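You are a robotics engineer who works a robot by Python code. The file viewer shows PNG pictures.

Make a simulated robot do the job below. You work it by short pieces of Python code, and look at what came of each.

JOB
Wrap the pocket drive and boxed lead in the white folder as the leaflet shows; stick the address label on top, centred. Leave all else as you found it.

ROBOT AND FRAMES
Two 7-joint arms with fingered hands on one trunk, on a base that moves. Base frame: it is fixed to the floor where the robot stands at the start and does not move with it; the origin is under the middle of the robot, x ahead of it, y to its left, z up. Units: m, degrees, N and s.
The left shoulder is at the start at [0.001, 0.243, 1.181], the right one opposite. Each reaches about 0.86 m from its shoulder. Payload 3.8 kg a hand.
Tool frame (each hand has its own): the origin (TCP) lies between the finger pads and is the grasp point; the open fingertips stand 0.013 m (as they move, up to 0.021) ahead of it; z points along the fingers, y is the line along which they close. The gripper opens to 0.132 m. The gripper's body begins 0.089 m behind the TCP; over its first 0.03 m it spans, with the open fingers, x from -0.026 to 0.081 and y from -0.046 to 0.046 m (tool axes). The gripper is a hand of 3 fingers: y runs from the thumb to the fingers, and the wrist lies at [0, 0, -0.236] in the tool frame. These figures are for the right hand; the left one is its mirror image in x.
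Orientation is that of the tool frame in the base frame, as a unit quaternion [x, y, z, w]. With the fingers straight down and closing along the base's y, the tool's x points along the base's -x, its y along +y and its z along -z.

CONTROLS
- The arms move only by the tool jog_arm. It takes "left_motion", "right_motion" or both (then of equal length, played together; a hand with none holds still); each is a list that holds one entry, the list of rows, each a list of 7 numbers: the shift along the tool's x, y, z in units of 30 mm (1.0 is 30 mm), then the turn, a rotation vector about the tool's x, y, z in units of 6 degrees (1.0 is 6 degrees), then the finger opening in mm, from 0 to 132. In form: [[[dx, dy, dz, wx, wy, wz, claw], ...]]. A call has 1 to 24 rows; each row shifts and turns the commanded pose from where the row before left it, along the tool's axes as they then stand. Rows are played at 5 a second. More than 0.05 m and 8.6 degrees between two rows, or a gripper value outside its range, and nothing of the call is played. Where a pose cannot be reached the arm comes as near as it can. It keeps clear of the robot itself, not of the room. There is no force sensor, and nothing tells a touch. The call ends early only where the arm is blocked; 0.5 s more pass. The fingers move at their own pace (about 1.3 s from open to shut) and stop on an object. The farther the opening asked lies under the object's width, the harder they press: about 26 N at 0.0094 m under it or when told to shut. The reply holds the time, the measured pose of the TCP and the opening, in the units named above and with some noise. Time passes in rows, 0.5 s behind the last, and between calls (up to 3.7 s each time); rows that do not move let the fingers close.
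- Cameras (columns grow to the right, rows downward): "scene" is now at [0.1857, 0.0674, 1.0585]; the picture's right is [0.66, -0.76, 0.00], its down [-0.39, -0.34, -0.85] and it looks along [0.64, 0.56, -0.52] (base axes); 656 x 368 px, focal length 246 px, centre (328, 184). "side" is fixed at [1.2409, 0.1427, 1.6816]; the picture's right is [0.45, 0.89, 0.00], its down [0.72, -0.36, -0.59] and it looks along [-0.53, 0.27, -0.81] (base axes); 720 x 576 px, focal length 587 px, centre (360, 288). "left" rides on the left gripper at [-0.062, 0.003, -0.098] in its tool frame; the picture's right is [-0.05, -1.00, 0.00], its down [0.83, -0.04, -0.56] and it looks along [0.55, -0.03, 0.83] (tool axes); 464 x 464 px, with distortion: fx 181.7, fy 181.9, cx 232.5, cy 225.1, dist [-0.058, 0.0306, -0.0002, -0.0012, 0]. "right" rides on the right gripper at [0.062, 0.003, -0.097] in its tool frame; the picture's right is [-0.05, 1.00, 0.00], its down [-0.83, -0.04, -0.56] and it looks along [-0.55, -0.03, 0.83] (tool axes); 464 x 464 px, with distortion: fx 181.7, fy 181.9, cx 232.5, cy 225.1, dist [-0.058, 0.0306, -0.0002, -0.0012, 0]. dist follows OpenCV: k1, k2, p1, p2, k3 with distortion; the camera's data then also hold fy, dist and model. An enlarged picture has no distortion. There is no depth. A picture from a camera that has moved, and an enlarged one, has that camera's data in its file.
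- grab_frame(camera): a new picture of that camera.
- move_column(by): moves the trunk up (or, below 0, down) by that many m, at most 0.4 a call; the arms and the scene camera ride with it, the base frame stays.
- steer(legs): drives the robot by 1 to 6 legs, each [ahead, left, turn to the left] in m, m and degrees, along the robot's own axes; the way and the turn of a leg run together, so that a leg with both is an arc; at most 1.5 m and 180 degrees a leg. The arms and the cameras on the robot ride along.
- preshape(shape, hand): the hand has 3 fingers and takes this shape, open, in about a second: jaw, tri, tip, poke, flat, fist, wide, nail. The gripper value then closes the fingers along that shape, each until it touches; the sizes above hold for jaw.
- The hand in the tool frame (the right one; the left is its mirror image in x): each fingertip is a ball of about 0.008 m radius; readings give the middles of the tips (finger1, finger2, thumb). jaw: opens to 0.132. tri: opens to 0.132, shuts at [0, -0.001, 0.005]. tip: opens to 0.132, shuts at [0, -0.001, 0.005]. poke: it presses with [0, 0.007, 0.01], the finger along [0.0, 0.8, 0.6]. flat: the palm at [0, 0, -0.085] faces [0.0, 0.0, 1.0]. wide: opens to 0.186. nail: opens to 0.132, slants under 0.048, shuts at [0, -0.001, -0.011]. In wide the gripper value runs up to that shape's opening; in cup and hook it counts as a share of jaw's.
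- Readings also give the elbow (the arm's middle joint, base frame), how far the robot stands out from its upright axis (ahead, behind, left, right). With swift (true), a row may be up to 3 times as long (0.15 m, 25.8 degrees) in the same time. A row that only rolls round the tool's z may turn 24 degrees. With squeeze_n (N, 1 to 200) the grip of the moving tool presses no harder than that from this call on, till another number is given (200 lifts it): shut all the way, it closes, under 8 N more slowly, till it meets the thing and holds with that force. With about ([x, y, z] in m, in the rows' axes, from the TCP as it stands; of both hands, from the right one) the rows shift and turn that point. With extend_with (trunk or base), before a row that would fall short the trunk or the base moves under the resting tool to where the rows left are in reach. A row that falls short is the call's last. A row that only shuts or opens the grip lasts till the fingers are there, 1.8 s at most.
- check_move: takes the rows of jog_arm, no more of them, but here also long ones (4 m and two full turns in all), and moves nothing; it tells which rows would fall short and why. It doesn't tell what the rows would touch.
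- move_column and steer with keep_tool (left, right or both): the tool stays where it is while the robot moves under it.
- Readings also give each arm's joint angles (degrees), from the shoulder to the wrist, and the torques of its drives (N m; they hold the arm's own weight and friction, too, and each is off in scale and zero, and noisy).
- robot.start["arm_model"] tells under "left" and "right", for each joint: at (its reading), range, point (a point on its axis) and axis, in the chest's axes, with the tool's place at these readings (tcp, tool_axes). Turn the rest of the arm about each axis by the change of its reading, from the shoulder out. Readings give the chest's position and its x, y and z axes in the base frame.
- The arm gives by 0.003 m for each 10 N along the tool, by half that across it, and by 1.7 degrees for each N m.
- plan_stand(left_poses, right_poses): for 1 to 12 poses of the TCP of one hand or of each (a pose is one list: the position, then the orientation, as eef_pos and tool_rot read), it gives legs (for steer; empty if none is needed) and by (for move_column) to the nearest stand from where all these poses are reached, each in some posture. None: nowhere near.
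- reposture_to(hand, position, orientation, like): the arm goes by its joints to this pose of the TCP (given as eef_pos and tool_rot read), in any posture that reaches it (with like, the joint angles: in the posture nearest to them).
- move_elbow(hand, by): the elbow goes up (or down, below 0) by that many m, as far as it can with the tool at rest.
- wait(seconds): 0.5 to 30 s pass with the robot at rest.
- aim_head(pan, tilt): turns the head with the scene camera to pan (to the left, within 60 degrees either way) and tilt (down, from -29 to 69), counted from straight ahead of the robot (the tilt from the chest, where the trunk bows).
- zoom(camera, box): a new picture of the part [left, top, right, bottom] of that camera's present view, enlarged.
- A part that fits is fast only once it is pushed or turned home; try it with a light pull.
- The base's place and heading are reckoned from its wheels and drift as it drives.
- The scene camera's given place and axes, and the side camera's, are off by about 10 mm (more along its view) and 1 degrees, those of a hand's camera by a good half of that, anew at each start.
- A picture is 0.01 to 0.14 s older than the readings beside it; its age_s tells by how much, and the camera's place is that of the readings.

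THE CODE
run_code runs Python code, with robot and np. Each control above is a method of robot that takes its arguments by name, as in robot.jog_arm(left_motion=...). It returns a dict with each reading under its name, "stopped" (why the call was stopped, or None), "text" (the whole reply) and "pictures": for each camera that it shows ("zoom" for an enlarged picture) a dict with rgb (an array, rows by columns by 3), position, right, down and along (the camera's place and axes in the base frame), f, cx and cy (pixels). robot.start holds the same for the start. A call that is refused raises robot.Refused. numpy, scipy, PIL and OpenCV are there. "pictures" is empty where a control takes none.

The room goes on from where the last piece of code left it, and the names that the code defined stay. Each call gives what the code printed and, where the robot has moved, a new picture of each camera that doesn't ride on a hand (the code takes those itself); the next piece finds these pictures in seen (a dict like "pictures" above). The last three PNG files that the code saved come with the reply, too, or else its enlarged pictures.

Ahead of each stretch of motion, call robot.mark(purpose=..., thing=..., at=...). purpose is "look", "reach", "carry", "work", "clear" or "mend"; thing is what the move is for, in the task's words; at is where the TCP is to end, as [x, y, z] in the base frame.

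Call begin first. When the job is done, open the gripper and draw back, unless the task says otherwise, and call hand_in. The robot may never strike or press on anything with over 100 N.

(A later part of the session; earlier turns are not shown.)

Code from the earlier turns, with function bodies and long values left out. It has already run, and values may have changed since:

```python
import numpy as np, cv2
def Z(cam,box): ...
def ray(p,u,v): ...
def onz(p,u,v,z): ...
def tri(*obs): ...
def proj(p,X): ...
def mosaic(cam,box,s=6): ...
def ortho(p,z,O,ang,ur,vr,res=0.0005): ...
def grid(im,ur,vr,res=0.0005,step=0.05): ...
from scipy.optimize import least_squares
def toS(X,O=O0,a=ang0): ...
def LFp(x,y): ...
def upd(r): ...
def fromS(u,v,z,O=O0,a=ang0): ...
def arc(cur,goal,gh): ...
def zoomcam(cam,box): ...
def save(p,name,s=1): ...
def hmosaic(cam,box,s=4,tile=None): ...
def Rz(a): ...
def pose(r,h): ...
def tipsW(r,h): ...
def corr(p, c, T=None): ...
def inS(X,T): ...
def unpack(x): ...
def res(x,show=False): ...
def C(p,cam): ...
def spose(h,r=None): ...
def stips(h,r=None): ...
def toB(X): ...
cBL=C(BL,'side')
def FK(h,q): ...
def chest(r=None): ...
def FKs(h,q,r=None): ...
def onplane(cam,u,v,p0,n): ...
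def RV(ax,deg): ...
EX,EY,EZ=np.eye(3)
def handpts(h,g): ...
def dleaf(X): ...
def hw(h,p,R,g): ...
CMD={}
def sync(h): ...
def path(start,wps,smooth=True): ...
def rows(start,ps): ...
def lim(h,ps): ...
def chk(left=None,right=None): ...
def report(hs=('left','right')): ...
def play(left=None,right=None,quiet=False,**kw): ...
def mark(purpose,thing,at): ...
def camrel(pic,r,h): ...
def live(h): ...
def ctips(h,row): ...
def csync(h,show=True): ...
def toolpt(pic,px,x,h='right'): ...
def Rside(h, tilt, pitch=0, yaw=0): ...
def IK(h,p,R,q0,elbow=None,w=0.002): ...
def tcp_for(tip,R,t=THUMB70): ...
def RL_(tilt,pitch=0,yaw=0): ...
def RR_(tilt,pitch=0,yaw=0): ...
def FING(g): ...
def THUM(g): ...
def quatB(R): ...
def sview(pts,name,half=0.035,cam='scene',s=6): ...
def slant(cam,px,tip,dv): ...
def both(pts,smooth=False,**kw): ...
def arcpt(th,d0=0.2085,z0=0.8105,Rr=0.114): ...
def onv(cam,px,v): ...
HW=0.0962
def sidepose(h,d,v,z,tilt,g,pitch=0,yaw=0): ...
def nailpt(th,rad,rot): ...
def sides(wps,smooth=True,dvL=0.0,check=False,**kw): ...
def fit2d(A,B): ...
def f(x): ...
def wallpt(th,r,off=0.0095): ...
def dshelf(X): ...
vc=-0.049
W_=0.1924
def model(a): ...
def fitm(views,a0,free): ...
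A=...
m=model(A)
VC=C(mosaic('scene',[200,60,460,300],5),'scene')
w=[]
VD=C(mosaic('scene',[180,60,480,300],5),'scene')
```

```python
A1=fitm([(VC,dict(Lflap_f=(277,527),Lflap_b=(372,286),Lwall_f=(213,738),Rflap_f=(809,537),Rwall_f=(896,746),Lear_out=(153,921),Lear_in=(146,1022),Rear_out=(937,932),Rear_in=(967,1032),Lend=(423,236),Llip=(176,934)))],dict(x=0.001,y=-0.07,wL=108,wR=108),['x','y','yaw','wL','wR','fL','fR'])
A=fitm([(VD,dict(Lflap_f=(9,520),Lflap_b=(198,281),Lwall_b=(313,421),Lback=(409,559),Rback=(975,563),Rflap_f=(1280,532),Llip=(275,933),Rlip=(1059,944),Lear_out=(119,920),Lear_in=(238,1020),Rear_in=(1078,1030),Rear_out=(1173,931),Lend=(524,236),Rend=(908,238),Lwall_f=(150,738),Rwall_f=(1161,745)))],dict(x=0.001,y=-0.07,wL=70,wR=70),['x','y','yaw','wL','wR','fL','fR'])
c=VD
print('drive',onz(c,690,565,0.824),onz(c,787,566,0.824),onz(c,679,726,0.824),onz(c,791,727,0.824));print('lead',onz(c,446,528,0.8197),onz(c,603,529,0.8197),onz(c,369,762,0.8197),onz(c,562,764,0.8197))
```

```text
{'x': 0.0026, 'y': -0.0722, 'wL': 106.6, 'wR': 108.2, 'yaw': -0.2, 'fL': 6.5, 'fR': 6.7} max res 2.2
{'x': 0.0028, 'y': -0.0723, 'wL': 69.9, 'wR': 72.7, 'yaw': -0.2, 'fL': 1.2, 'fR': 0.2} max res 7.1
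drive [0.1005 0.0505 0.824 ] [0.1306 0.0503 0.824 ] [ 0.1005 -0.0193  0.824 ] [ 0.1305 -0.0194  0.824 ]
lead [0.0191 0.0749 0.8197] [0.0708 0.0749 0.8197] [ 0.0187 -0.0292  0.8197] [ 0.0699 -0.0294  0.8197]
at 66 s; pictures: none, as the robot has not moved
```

```python
UC=0.0962+0.0027;VB0=-0.0723
vw=-0.033
w=[]
for th,r_,t,g,off,n in [(90,0.085,47,0.056,0.010,2),(108,0.078,52,0.052,0.011,2),(122,0.072,56,0.05,0.012,2),(131.5,0.07,58,0.05,0.0125,2)]:
    d,z=wallpt(th,r_,off);w.append((d,vw,z,t,g,n))
ps=sides(w,dvL=-0.012,check=True)
def handgap(a,b):
    X,r1=hw('left',*a);Y,r2=hw('right',*b);return (np.linalg.norm(X[:,None]-Y[None],axis=2)-r1[:,None]-r2[None]).min()
print([round(handgap(a,b),3) for a,b in zip(ps['left'],ps['right'])])
sides(w,dvL=-0.012)
VC=C(mosaic('scene',[200,90,460,300],5),'scene');save(VC,'a.png')
w=[]
for th,r_,t in ((118,0.072,56),(103,0.074,54),(88,0.074,52),(78,0.074,51)):
    d,z=wallpt(th,r_,0.011);w.append((d,vw,z,t,0.06,1))
sides(w,dvL=-0.012)
VD=C(mosaic('scene',[180,90,480,300],5),'scene');save(VD,'b.png')
```

```text
(np.float64(0.0146), np.float64(2.5), 8) (np.float64(0.0119), np.float64(2.5), 8)
every row is in reach
left fingertips at the last pose, as now bent (base frame): [[0.509, 0.236, 0.858], [0.515, 0.213, 0.859], [0.548, 0.233, 0.926]]
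right fingertips at the last pose, as now bent (base frame): [[0.592, 0.244, 0.922], [0.586, 0.268, 0.922], [0.63, 0.266, 0.857]]
[np.float64(0.12), np.float64(0.099), np.float64(0.081), np.float64(0.066), np.float64(0.055), np.float64(0.047), np.float64(0.039), np.float64(0.033)]
["left joints allow a turn about the tool's z of: [110.0, -330.0]", "right joints allow a turn about the tool's z of: [260.0, -120.0]"]
left p [ 0.0513 -0.046   0.8954] err [-0.0142 -1.0132  1.4039] rot [0.2 0.1 0.1] gap 0.0487 q [40.3, 57.9, -46.8, 105.9, -64.4, 46.5, -65.2] tq [9.67, 5.94, 5.63, 3.43, 0.49, -0.59, 0.05]
right p [ 0.1447 -0.0318  0.8936] err [1.1534 1.2    0.467 ] rot [ 0. -0. -0.] gap 0.0499 q [47.6, 51.9, -52.1, 103.9, 107.2, -45.1, -55.3] tq [12.98, 4.39, 5.03, 2.53, 0.26, 0.91, 0.07]
tips [[ 0.0402 -0.0339  0.8645]
 [ 0.0399 -0.0582  0.8638]] [ 0.1597 -0.0317  0.8621]
["left joints allow a turn about the tool's z of: [110.0, -320.0]", "right joints allow a turn about the tool's z of: [260.0, -120.0]"]
left p [-0.0055 -0.0464  0.9057] err [-0.3149 -1.3626 -0.0775] rot [ 0.1 -0.1  0.2] gap 0.0596 q [40.7, 66.3, -44.9, 108.1, -63.5, 51.2, -63.8] tq [10.25, 6.88, 5.88, 2.26, 0.56, -0.41, 0.03]
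right p [ 0.1993 -0.0351  0.9053] err [-0.6729 -2.1419  0.8926] rot [-0.  -0.1  0. ] gap 0.0601 q [48.8, 60.1, -50.5, 107.4, 107.6, -50.6, -52.7] tq [13.01, 6.82, 4.9, 1.43, 0.13, 0.38, 0.04]
tips [[-0.0238 -0.0344  0.8716]
 [-0.0233 -0.0585  0.8719]] [ 0.2213 -0.0358  0.8711]
at 69 s; pictures: scene, side, a.png, b.png
```

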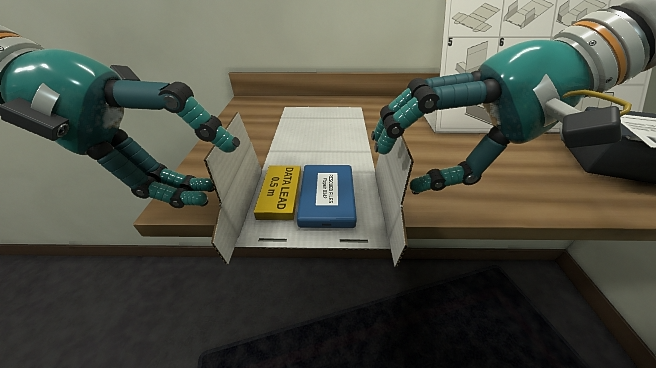

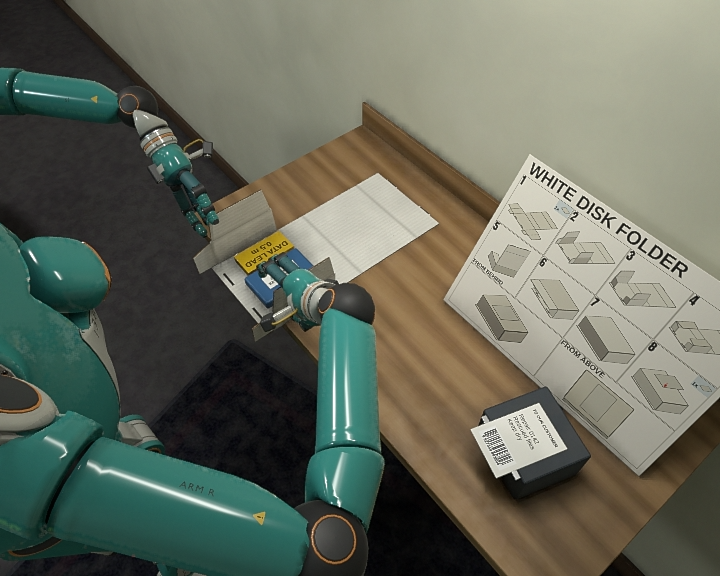

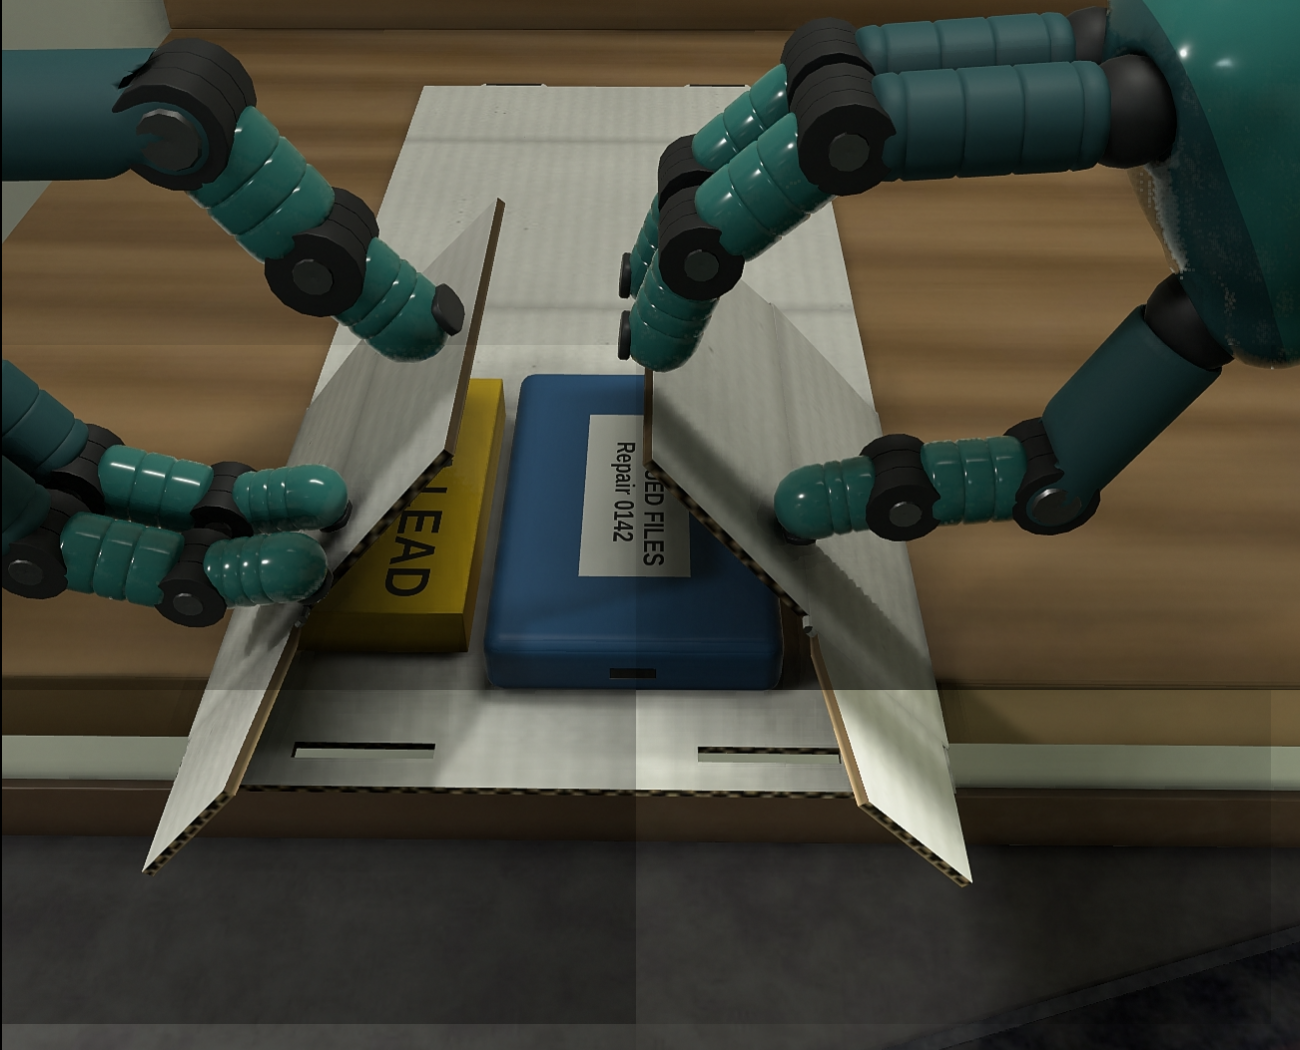

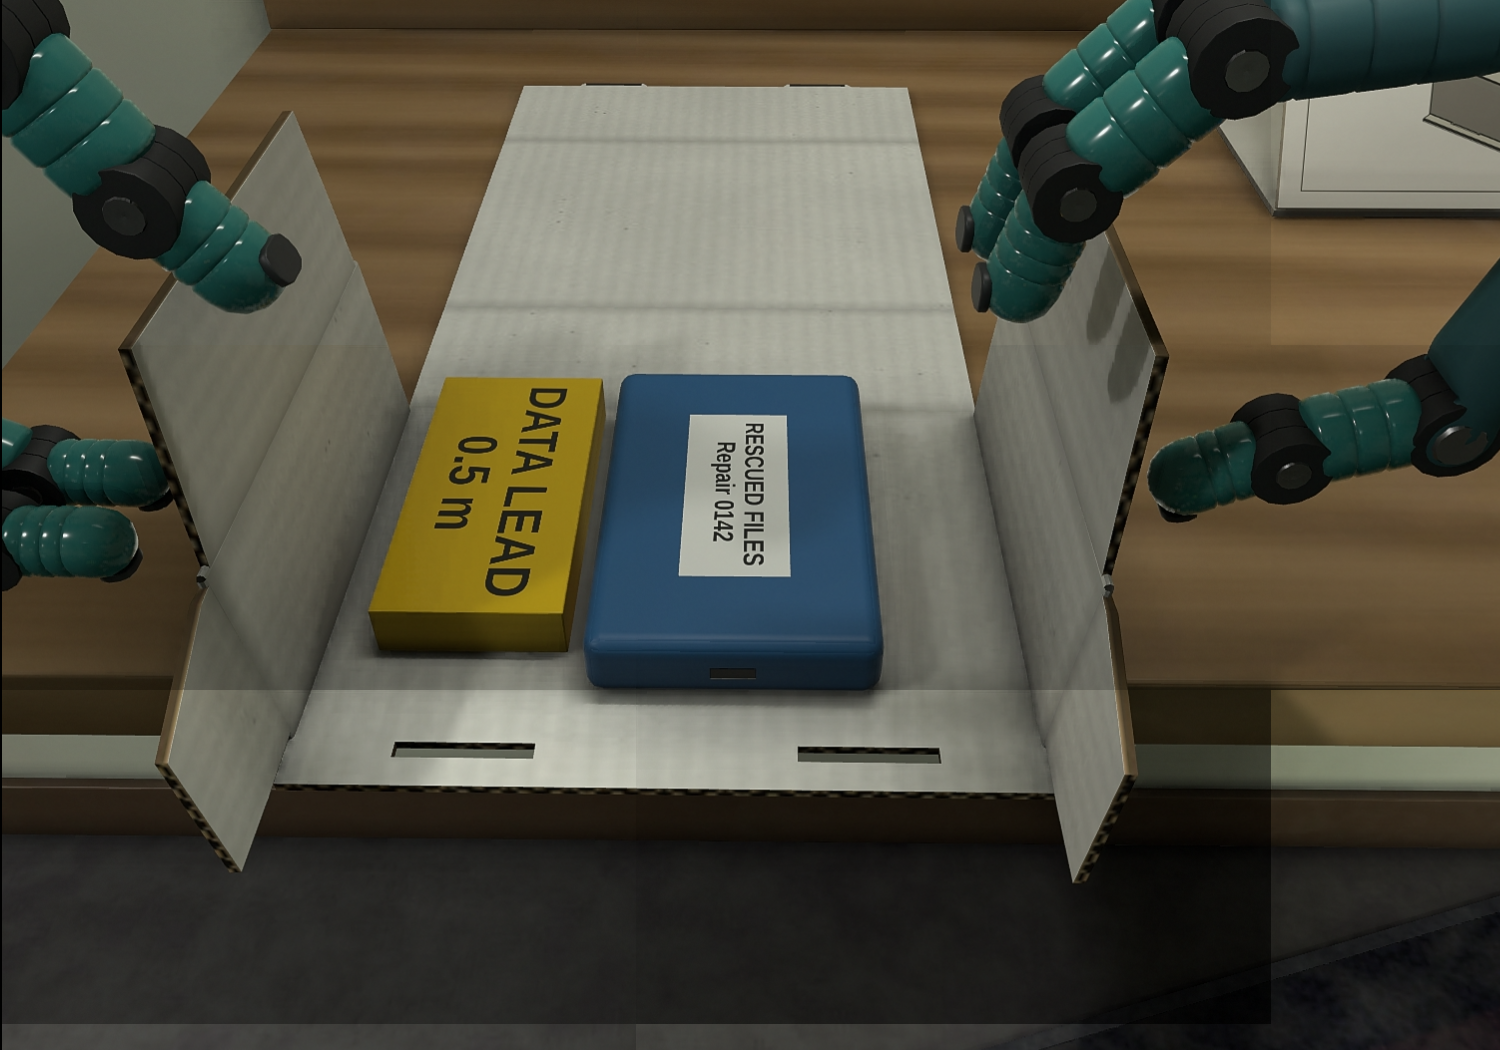

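```python
a0=dict(x=0.0027,y=-0.0723,yaw=-0.2)
A1=fitm([(VC,dict(Lflap_f=(454,456),Lflap_b=(505,203),Rflap_f=(644,465),Lear_out=(235,797),Lear_in=(151,876),Rear_out=(857,806),Rear_in=(963,886)))],{**a0,'wL':130,'wR':130},['wL','wR','fL','fR'])
A=fitm([(VD,dict(Lflap_f=(133,349),Lflap_b=(292,111),Lwall_b=(358,262),Rflap_f=(1155,357),Lear_out=(169,765),Lear_in=(243,871),Rear_in=(1073,881),Rear_out=(1124,775),Lwall_f=(209,577),Rwall_f=(1102,584)))],{**a0,'wL':80,'wR':80},['wL','wR','fL','fR'])
print(onz(VD,446,378,0.8197),onz(VD,369,611,0.8197))
```

```text
{'x': 0.0027, 'y': -0.0723, 'yaw': -0.2, 'wL': 128.8, 'wR': 131.2, 'fL': 3.0, 'fR': 1.3} max res 2.5
{'x': 0.0027, 'y': -0.0723, 'yaw': -0.2, 'wL': 84.5, 'wR': 85.9, 'fL': 0.8, 'fR': 1.1} max res 4.3
[0.0192 0.0748 0.8197] [ 0.0188 -0.0289  0.8197]
at 69 s; pictures: none, as the robot has not moved
```

```python
from scipy.spatial import cKDTree
print('upstand',onz(VD,400,29,0.801),onz(VD,1000,32,0.801),onz(cBL,1300,152,0.801),onz(cBL,1700,465,0.801),'tab',onz(VD,615,83,0.8035),onz(cBL,1269,146,0.8035))
GS=[0,0.047,0.07,0.09,0.132]
FD=np.array([[0.026,-0.008],[0.046,-0.011],[0.055,-0.013],[0.0565,-0.0167],[0.070,-0.017]]);FP=np.array([[0.042,-0.040],[0.051,-0.044],[0.055,-0.047],[0.0545,-0.050],[0.058,-0.049]])
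TD=np.array([[0.021,-0.014],[0.040,-0.0165],[0.049,-0.0175],[0.0505,-0.018],[0.0703,-0.017]]);TP=np.array([[0.040,-0.043],[0.051,-0.048],[0.0567,-0.048],[0.057,-0.049],[0.057,-0.048]])
def handpts(h,g):
    s=1 if h=='right' else -1;S=[]
    it=lambda T:np.array([np.interp(g,GS,T[:,0]),np.interp(g,GS,T[:,1])])
    def cap(a,b,r0,r1,n=6):
        for t in np.linspace(0,1,n): S.append([*(np.array(a)*(1-t)+np.array(b)*t),r0*(1-t)+r1*t])
    for x,sg,D,P_ in [(0.012,1,FD,FP),(-0.012,1,FD,FP),(0,-1,TD,TP)]:
        d=it(D);p=it(P_);tip=[x,sg*(g/2+0.008),0.005];dip=[x,sg*d[0],d[1]];pip=[x,sg*p[0],p[1]];mcp=[x,sg*0.03,-0.09]
        cap(tip,dip,0.0083,0.0105);cap(dip,pip,0.0105,0.0125);cap(pip,mcp,0.012,0.013)
    for y in (-0.02,0,0.02): cap([0,y,-0.112],[0,y*0.7,-0.135],0.028,0.03,2)
    cap([0,0,-0.16],[0,0,-0.236],0.037,0.046,5)
    cap([s*0.03,0,-0.112],[s*0.068,0,-0.108],0.01,0.018,3)
    cap([-s*0.036,-0.02,-0.115],[-s*0.036,0.02,-0.115],0.014,0.014,3)
    return np.array(S)
def quad(a,b,c,d,st=0.003):
    n=int(max(np.linalg.norm(b-a),np.linalg.norm(c-d))/st)+2;m=int(max(np.linalg.norm(d-a),np.linalg.norm(c-b))/st)+2
    s=np.linspace(0,1,n)[:,None,None];t=np.linspace(0,1,m)[None,:,None]
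    return ((a*(1-s)+b*s)*(1-t)+(d*(1-s)+c*s)*t).reshape(-1,3)
def parts(a):
    m=model(a);o={};B=np.array([a.get('x',0),a.get('y',0),0])
    for s in 'LR':
        fr=m[s+'lip']+(m[s+'back']-m[s+'lip'])*0.0135/0.151
        o['wall'+s]=quad(fr,m[s+'back'],m[s+'wall_b'],m[s+'wall_f']);o['flap'+s]=quad(m[s+'wall_f'],m[s+'wall_b'],m[s+'flap_b'],m[s+'flap_f']);o['ear'+s]=quad(fr,m[s+'wall_f'],m[s+'ear_out'],m[s+'ear_in'])
    o['base']=quad(m['Llip'],m['Rlip'],m['Rback'],m['Lback']);o['back']=quad(m['Lback'],m['Rback'],m['Rc2'],m['Lc2']);o['lid']=quad(m['Lc2'],m['Rc2'],m['Rc3'],m['Lc3']);o['front']=quad(m['Lc3'],m['Rc3'],m['Rend'],m['Lend'])
    for nm,(u0,u1,v0,v1,z) in dict(lead=(0.016,0.0675,0.043,0.147,0.8197),drive=(0.075,0.151,0.029,0.146,0.824)).items():
        c=lambda u,v,z_:np.array([u,v,z_])+B
        o[nm]=np.vstack([quad(c(u0,v0,z),c(u1,v0,z),c(u1,v1,z),c(u0,v1,z)),quad(c(u0,v0,z),c(u1,v0,z),c(u1,v0,.8035),c(u0,v0,.8035))])
    return o
def clear(h,s,a,thr=0.008):
    X,rr=hw(h,*s);out={}
    for k,Pn in parts(a).items():
        d=cKDTree(Pn).query(X)[0]-rr;i=int(np.argmin(d))
        if d[i]<thr: out[k]=(round(d[i]*1000,1),i)
    d=dshelf(X)-rr
    if d.min()<thr: out['shelf']=(round(d.min()*1000,1),int(np.argmin(d)))
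    return {k:(float(v[0]),v[1]) for k,v in out.items()}
def earpose(h,phi,y0,yaw,tilt=55,g=0.045,s=0.031,off=0.0097,z=0.822):
    f=np.radians(phi);lam=np.radians(-5+11*np.cos(f)*min(1,max(phi,0)/20))
    d=HW-s*np.sin(f)+off*np.cos(f)-0.02*lam;v=y0+0.0135-s*np.cos(f)-off*np.sin(f)
    p,R,g=sidepose(h,d,v,z,tilt,g,0,-yaw*(-1))
    if h=='left': p=p+R[:,0]*0.012      # the rear finger does the pushing
    return p,R,g
for h in ('left','right'): print(h,earpose(h,90,0,50)[1][:,2])
for phi,yaw in ((0,20),(30,25),(60,38),(90,50),(115,58),(135,63)):
    lam=-5+11*np.cos(np.radians(phi))*min(1,phi/20)
    a=dict(x=0.0027,y=0,wL=90+lam,wR=90+lam,eL=phi,eR=phi)
    print(phi,[clear(h,earpose(h,phi,0,yaw),a) for h in ('left','right')],round(handgap(earpose('left',phi,0,yaw),earpose('right',phi,0,yaw)),3))
```

```text
upstand [-0.0772  0.4253  0.801 ] [0.2554 0.4235 0.801 ] [0.0375 0.4282 0.801 ] [0.2411 0.4267 0.801 ] tab [0.0495 0.3478 0.8035] [0.0298 0.4196 0.8035]
left [ 0.5451 -0.6496 -0.5299]
right [-0.5265 -0.6275 -0.5736]
0 [{'earL': (2.5, 18), 'shelf': (6.5, 5)}, {'earR': (1.4, 36)}] 0.136
30 [{'earL': (2.5, 18), 'shelf': (6.5, 5)}, {'earR': (1.8, 36)}] 0.098
60 [{'wallL': (-5.4, 26), 'flapL': (-9.7, 67), 'earL': (-5.4, 26), 'base': (4.0, 23), 'shelf': (6.5, 5)}, {'wallR': (-5.1, 44), 'flapR': (-1.9, 34), 'earR': (-5.1, 44)}] 0.079
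90 [{'wallL': (-9.8, 29), 'flapL': (-7.6, 65), 'earL': (-8.8, 21), 'base': (4.0, 23), 'lead': (4.5, 27), 'shelf': (6.5, 5)}, {'wallR': (-10.4, 46), 'flapR': (-16.3, 56), 'earR': (-8.1, 39)}] 0.074
115 [{'wallL': (-11.7, 33), 'flapL': (-19.8, 56), 'earL': (-8.2, 3), 'base': (4.0, 23), 'lead': (-8.2, 25), 'shelf': (6.5, 5)}, {'wallR': (-10.2, 51), 'flapR': (-24.9, 54), 'earR': (-7.6, 39), 'drive': (7.9, 37)}] 0.082
135 [{'wallL': (-8.6, 33), 'flapL': (-26.7, 56), 'earL': (-7.3, 21), 'base': (4.0, 23), 'lead': (-8.8, 22), 'shelf': (6.5, 5)}, {'wallR': (-6.7, 51), 'flapR': (-27.8, 55), 'earR': (-7.8, 39)}] 0.096
at 69 s; pictures: none, as the robot has not moved
```

```python
def earpose(h,phi,y0,yaw,tilt=55,g=0.045,s=0.031,off=0.0097,z=0.822):
    f=np.radians(phi);lam=np.radians(-5+11*np.cos(f)*min(1,max(phi,0)/20))
    d=HW-s*np.sin(f)+off*np.cos(f)-0.02*lam;v=y0+0.0135-s*np.cos(f)-off*np.sin(f)
    p,R,g=sidepose(h,d,v,z,tilt if h=='right' else tilt-8,g,0,-yaw)
    if h=='left': p=p+R[:,0]*0.012
    return p,R,g
for phi,yaw in ((0,18),(15,22),(30,27),(45,33),(60,40),(75,46),(90,52),(115,60),(135,65)):
    lam=-5+11*np.cos(np.radians(phi))*min(1,phi/20)
    a=dict(x=0.0027,y=0,wL=90+lam,wR=90+lam,eL=phi,eR=phi)
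    print(phi,[clear(h,earpose(h,phi,0,yaw),a) for h in ('left','right')],round(handgap(earpose('left',phi,0,yaw),earpose('right',phi,0,yaw)),3))
csync('left');csync('right')
def mk(h,ws): return path(CMD[h],[(*s,n) for s,n in ws])
PE={}
for h in ('left','right'):
    a=earpose(h,0,VB0,14,g=0.05,off=0.02,z=0.86,s=0.036);b=earpose(h,0,VB0,18,off=0.015)
    PE[h]=mk(h,[(a,3),(b,3),(earpose(h,15,VB0,22),2),(earpose(h,30,VB0,27),1),(earpose(h,45,VB0,33),1),(earpose(h,60,VB0,40),1)])
    print(h,lim(h,PE[h]),[clear(h,s,dict(x=0.0027,y=VB0,wL=85,wR=86)) for s in PE[h][:7]])
chk(**{h:PE[h]+path(PE[h][-1],[(*earpose(h,62,0.008,48),5),(*earpose(h,135,0.008,65),6)]) for h in PE})
```

```text
0 [{'earL': (2.5, 18)}, {'earR': (1.3, 36)}] 0.12
15 [{'earL': (2.4, 18)}, {'earR': (1.1, 36)}] 0.098
30 [{'earL': (2.5, 18)}, {'earR': (1.2, 36)}] 0.08
45 [{'earL': (2.4, 18)}, {'earR': (1.2, 36)}] 0.067
60 [{'earL': (2.4, 18)}, {'earR': (1.2, 36)}] 0.058
75 [{'earL': (2.4, 18)}, {'earR': (1.3, 36)}] 0.053
90 [{'earL': (2.3, 18)}, {'earR': (1.4, 36)}] 0.052
115 [{'earL': (2.1, 18), 'base': (7.0, 23)}, {'earR': (1.4, 36), 'drive': (7.3, 36)}] 0.06
135 [{'earL': (1.8, 18), 'base': (7.0, 23), 'lead': (6.3, 18)}, {'earR': (1.4, 36)}] 0.069
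left csync dp [ 0.0742 -0.0138  0.5882] dR [-0.01  0.04  0.01]
right csync dp [ 0.3354  0.7193 -0.303 ] dR [ 0.02 -0.03  0.  ]
left (np.float64(0.0283), np.float64(7.0), 11) [{}, {}, {}, {}, {}, {'earL': (7.7, 18)}, {'earL': (1.3, 18)}]
right (np.float64(0.0288), np.float64(7.0), 11) [{}, {}, {}, {}, {}, {'earR': (6.9, 36)}, {'earR': (0.3, 36)}]
every row is in reach
left fingertips at the last pose, as now bent (base frame): [[0.482, 0.297, 0.816], [0.506, 0.292, 0.816], [0.504, 0.342, 0.876]]
right fingertips at the last pose, as now bent (base frame): [[0.589, 0.359, 0.878], [0.607, 0.375, 0.877], [0.626, 0.331, 0.815]]
at 69 s; pictures: scene, side
```

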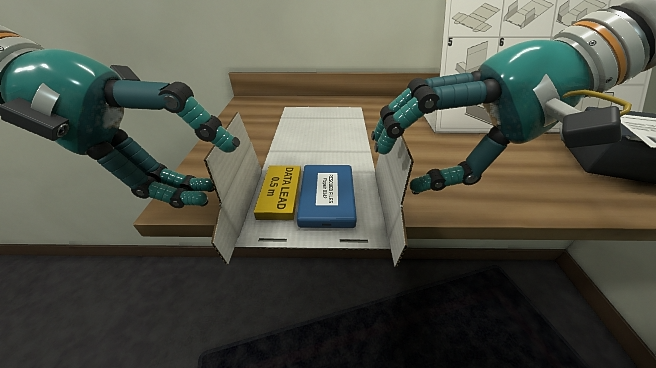

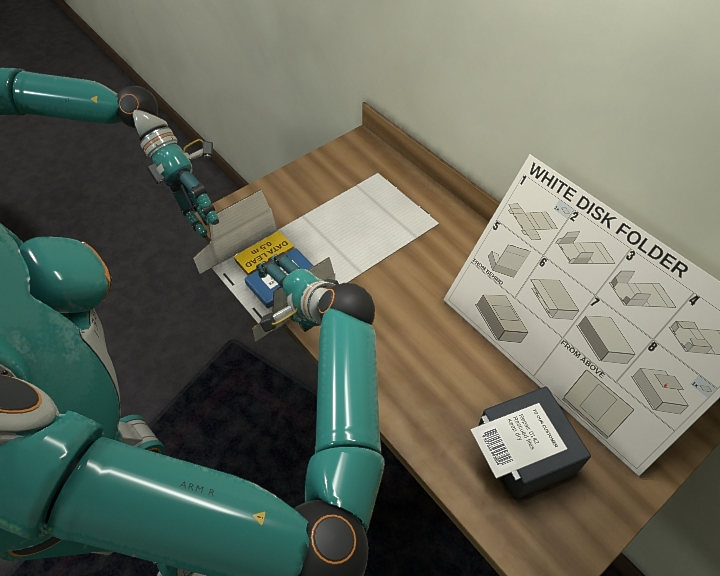

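```python
mark('work','white folder: ears',earpose('right',135,0.006,65)[0])
play(**PE);print(stips('left'),stips('right'))
VC=C(mosaic('scene',[190,100,470,300],5),'scene');save(VC,'a.png')
```

```text
["left joints allow a turn about the tool's z of: [220.0, -170.0]", "right joints allow a turn about the tool's z of: [140.0, -310.0]"]
left p [ 0.0448 -0.0836  0.8477] err [ 0.1423 -1.8682 -0.8783] rot [-0.1 -0.  -0.1] gap 0.0454 q [21.0, 52.5, -43.8, 133.8, -149.4, 50.1, 20.6] tq [6.13, 4.24, 4.51, 4.69, -0.13, -0.66, -0.04]
right p [ 0.1616 -0.0751  0.8486] err [-0.1033 -1.8718 -0.9733] rot [ 0.3 -0.1  0. ] gap 0.044 q [18.6, 43.7, -42.8, 130.9, 25.5, -49.0, 16.9] tq [8.78, 3.42, 3.31, 3.59, -0.41, 1.11, 0.07]
[[ 0.0259 -0.0837  0.8228]
 [ 0.0407 -0.1026  0.8205]
 [ 0.0631 -0.068   0.8696]] [[ 0.137  -0.0712  0.8713]
 [ 0.1528 -0.0521  0.8708]
 [ 0.172  -0.0846  0.8211]]
at 72 s; pictures: scene, side, a.png
```

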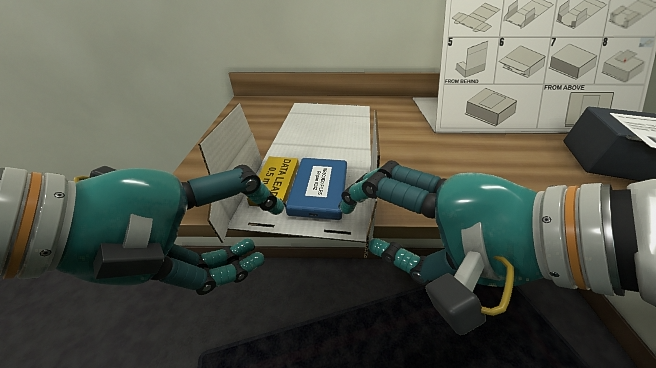

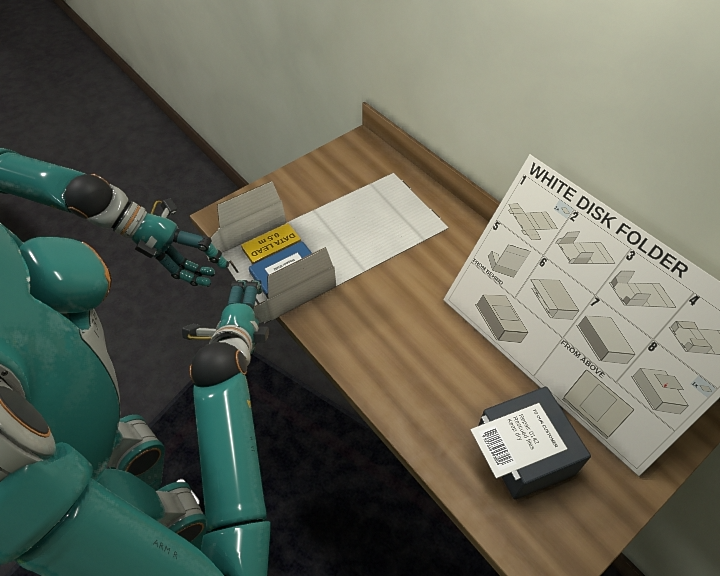

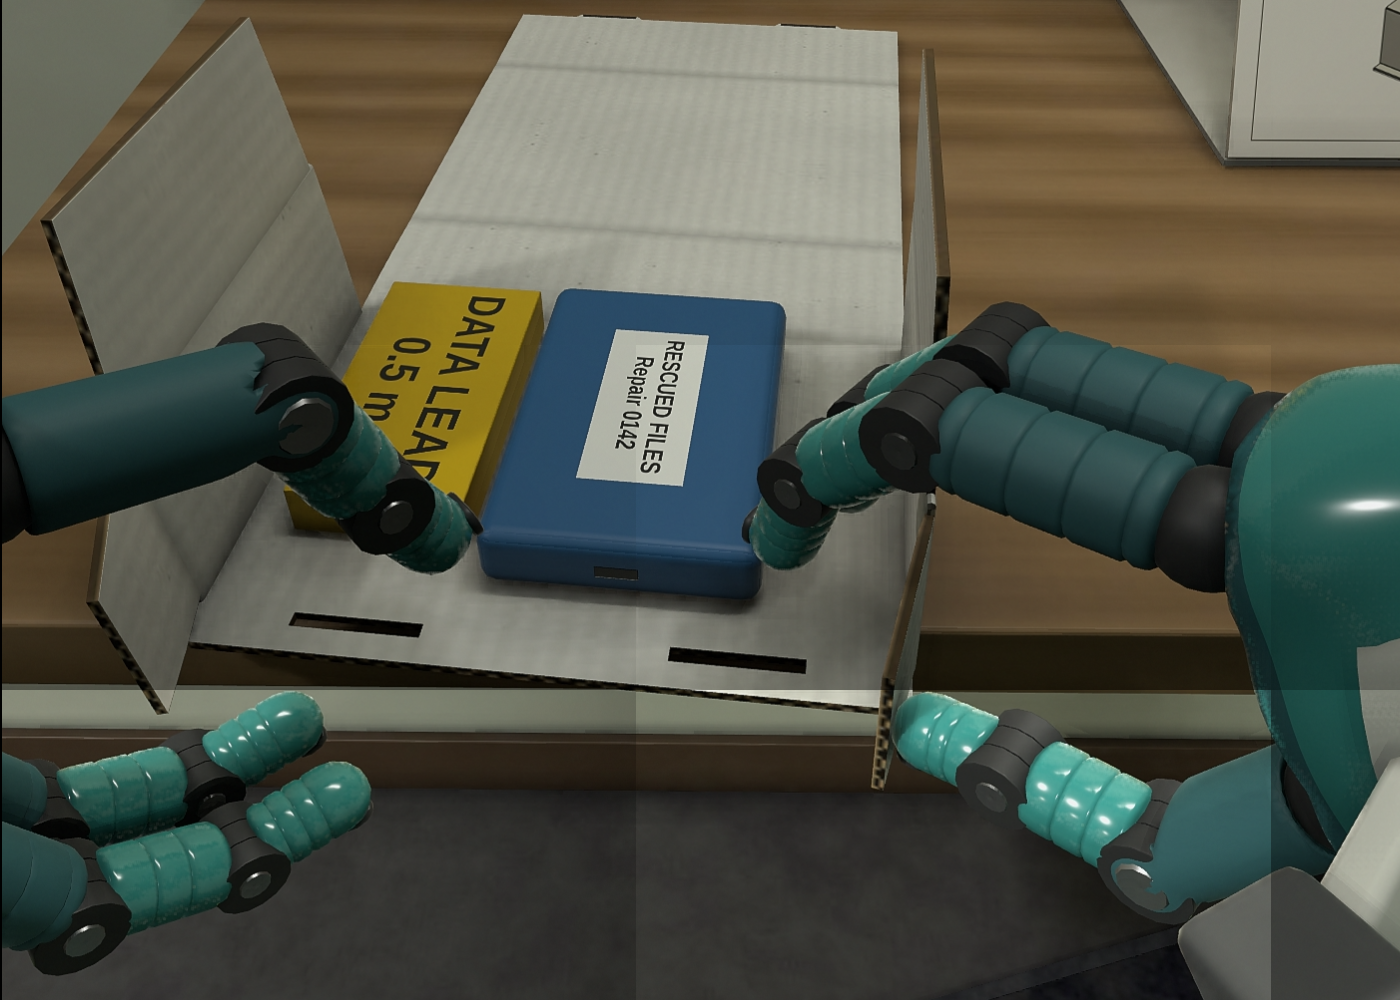

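```python
A=fitm([(VC,dict(Lflap_f=(55,221),Lflap_b=(249,18),Lwall_b=(312,164),Lback=(361,306),Llip=(190,641),Lear_out=(100,600),Lear_in=(168,711),Rear_in=(873,787),Rear_out=(882,680),Rflap_f=(937,277),Rflap_b=(923,49),Lend=(523,15),Rend=(897,32)))],dict(x=0.0,y=-0.06,yaw=-6,wL=85,wR=90),['x','y','yaw','wL','wR','eL','eR','fL','fR'])
m=model(A)
for k in ('Llip','Rlip','Lear_in','Lear_out','Rear_in','Rear_out','Lend','Rend','Lback','Rback'): print(k,m[k])
save(mosaic('side',[170,150,460,350],5),'b.png')
```

```text
{'x': -0.0096, 'y': -0.054, 'yaw': -6.0, 'wL': 83.0, 'wR': 93.6, 'eL': 11.7, 'eR': 13.8, 'fL': 2.9, 'fR': 0.3} max res 6.5
Llip [-0.0169 -0.0435  0.8035]
Rlip [ 0.1744 -0.0636  0.8035]
Lear_in [-0.0109 -0.0688  0.8071]
Lear_out [-0.016  -0.0683  0.8484]
Rear_in [ 0.1612 -0.0865  0.8053]
Rear_out [ 0.1586 -0.0862  0.8468]
Lend [0.0266 0.3702 0.8035]
Rend [0.2179 0.3501 0.8035]
Lback [-0.0011  0.1067  0.8035]
Rback [0.1902 0.0866 0.8035]
at 72 s; pictures: b.png
```

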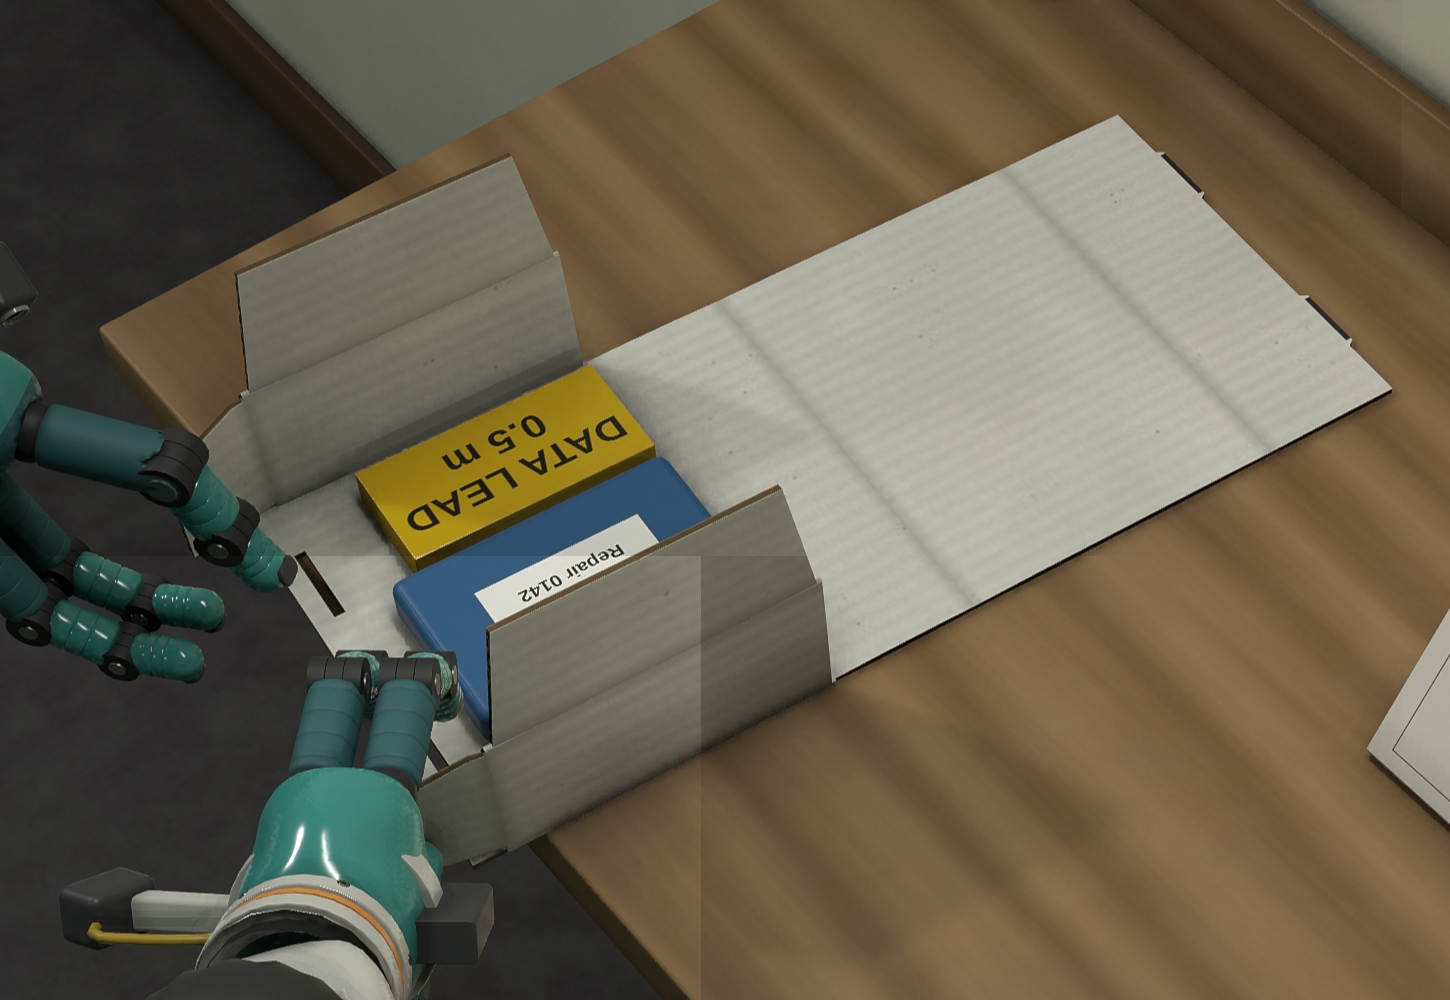

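```python
def dig(h,X,tilt,g,yaw=0,pitch=0):
    """pose that puts the working ball (right thumb, left rear finger) at X"""
    if h=='right':
        R=RR_(tilt,pitch,-yaw);return tcp_for(X,R,np.array([0,-g/2-0.0085,0.0038])),R,g
    R=RL_(tilt,pitch,-yaw);return tcp_for(X,R,np.array([-0.012,g/2+0.008,0.005])),R,g
csync('left');csync('right')
z=0.822
PL=mk('left',[(dig('left',[0.012,-0.086,z],50,0.045,22),3),(dig('left',[0.004,-0.082,z],50,0.045,8),2),(dig('left',[0.004,-0.077,z],50,0.045,8),3),(dig('left',[0.006,-0.0255,z],50,0.045,8),7)])
PR=mk('right',[(dig('right',[0.176,-0.101,z],55,0.045,22),3),(dig('right',[0.156,-0.102,z],55,0.045,8),2),(dig('right',[0.157,-0.077,z],55,0.045,8),3),(dig('right',[0.161,-0.0265,z],55,0.045,8),7)])
a=dict(A);a.update(wR=87,eR=9)
for h,ps in (('left',PL),('right',PR)): print(lim(h,ps),[clear(h,s,a) for s in ps[:6]])
print([round(handgap(x,y),3) for x,y in zip(PL,PR)]);chk(left=PL,right=PR)
```

```text
left csync dp [ 0.0257 -0.2267 -0.4951] dR [-0.   -0.02  0.01]
right csync dp [ 0.4822  0.1889 -0.1137] dR [-0.02  0.02  0.  ]
(np.float64(0.0109), np.float64(7.0), 15) [{}, {}, {}, {}, {'earL': (5.7, 22)}, {'earL': (5.0, 22)}]
(np.float64(0.0109), np.float64(7.0), 15) [{'earR': (0.0, 36)}, {'earR': (4.3, 36)}, {'earR': (7.5, 36)}, {'earR': (6.0, 36)}, {'earR': (6.3, 38)}, {'earR': (1.6, 38)}]
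[np.float64(0.062), np.float64(0.066), np.float64(0.07), np.float64(0.066), np.float64(0.06), np.float64(0.059), np.float64(0.058), np.float64(0.058), np.float64(0.059), np.float64(0.059), np.float64(0.06), np.float64(0.06), np.float64(0.06), np.float64(0.06), np.float64(0.06)]
every row is in reach
left fingertips at the last pose, as now bent (base frame): [[0.478, 0.237, 0.823], [0.486, 0.215, 0.821], [0.518, 0.24, 0.871]]
right fingertips at the last pose, as now bent (base frame): [[0.592, 0.255, 0.872], [0.591, 0.279, 0.872], [0.627, 0.271, 0.822]]
at 72 s; pictures: scene, side
```

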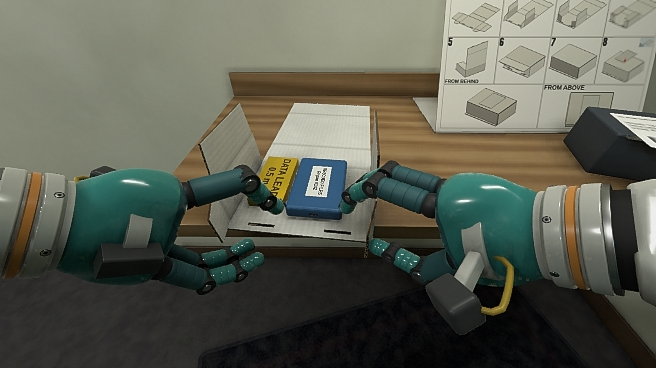

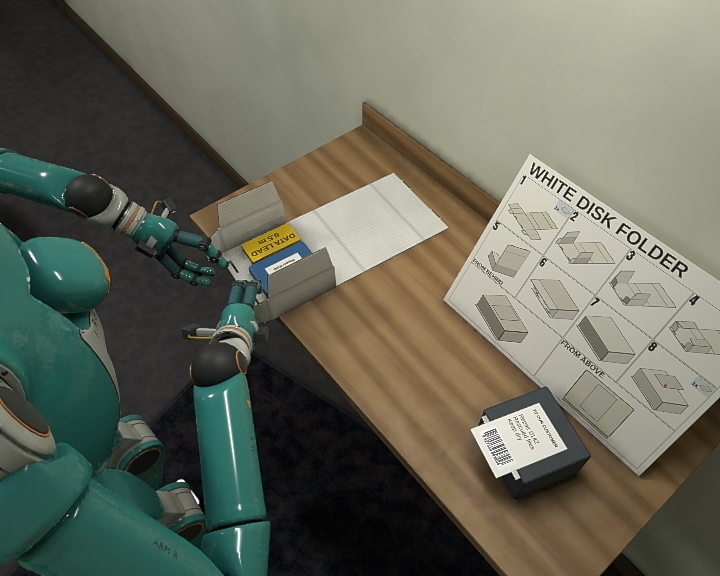

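```python
ok=all(set(clear(h,s,a,0.003))<= {'earL','earR'} for h,ps in (('left',PL),('right',PR)) for s in ps[:6]) and min(handgap(x,y) for x,y in zip(PL,PR))>0.015
print(ok)
if ok:
    mark('mend','white folder: square it against the upstand',PR[-1][0])
    play(left=PL,right=PR);print(stips('left'),stips('right'))
    VC=C(mosaic('scene',[190,70,470,270],5),'scene');save(VC,'a.png')
    VS=C(mosaic('side',[190,140,480,340],5),'side');save(VS,'b.png')
```

```text
True
["left joints allow a turn about the tool's z of: [120.0, -340.0]", "right joints allow a turn about the tool's z of: [260.0, -120.0]"]
left p [ 0.0244 -0.0342  0.8491] err [1.1344 0.9773 0.5217] rot [-0.3  0.1 -0. ] gap 0.0456 q [46.1, 63.3, -58.8, 108.4, -76.8, 37.6, -49.9] tq [10.9, 5.99, 5.45, 1.7, 0.3, -0.57, -0.06]
right p [ 0.1451 -0.025   0.8503] err [-1.3998 -0.545   0.7267] rot [ 0.   0.1 -0.2] gap 0.0451 q [48.4, 53.1, -60.4, 105.4, 96.5, -33.7, -43.7] tq [13.58, 5.54, 4.8, 1.96, 0.06, 0.87, 0.12]
[[ 0.0069 -0.0249  0.8225]
 [ 0.0109 -0.0483  0.8219]
 [ 0.0482 -0.0306  0.871 ]] [[ 0.1221 -0.0345  0.8731]
 [ 0.1255 -0.01    0.8725]
 [ 0.1597 -0.0281  0.8228]]
at 75 s; pictures: scene, side, a.png, b.png
```

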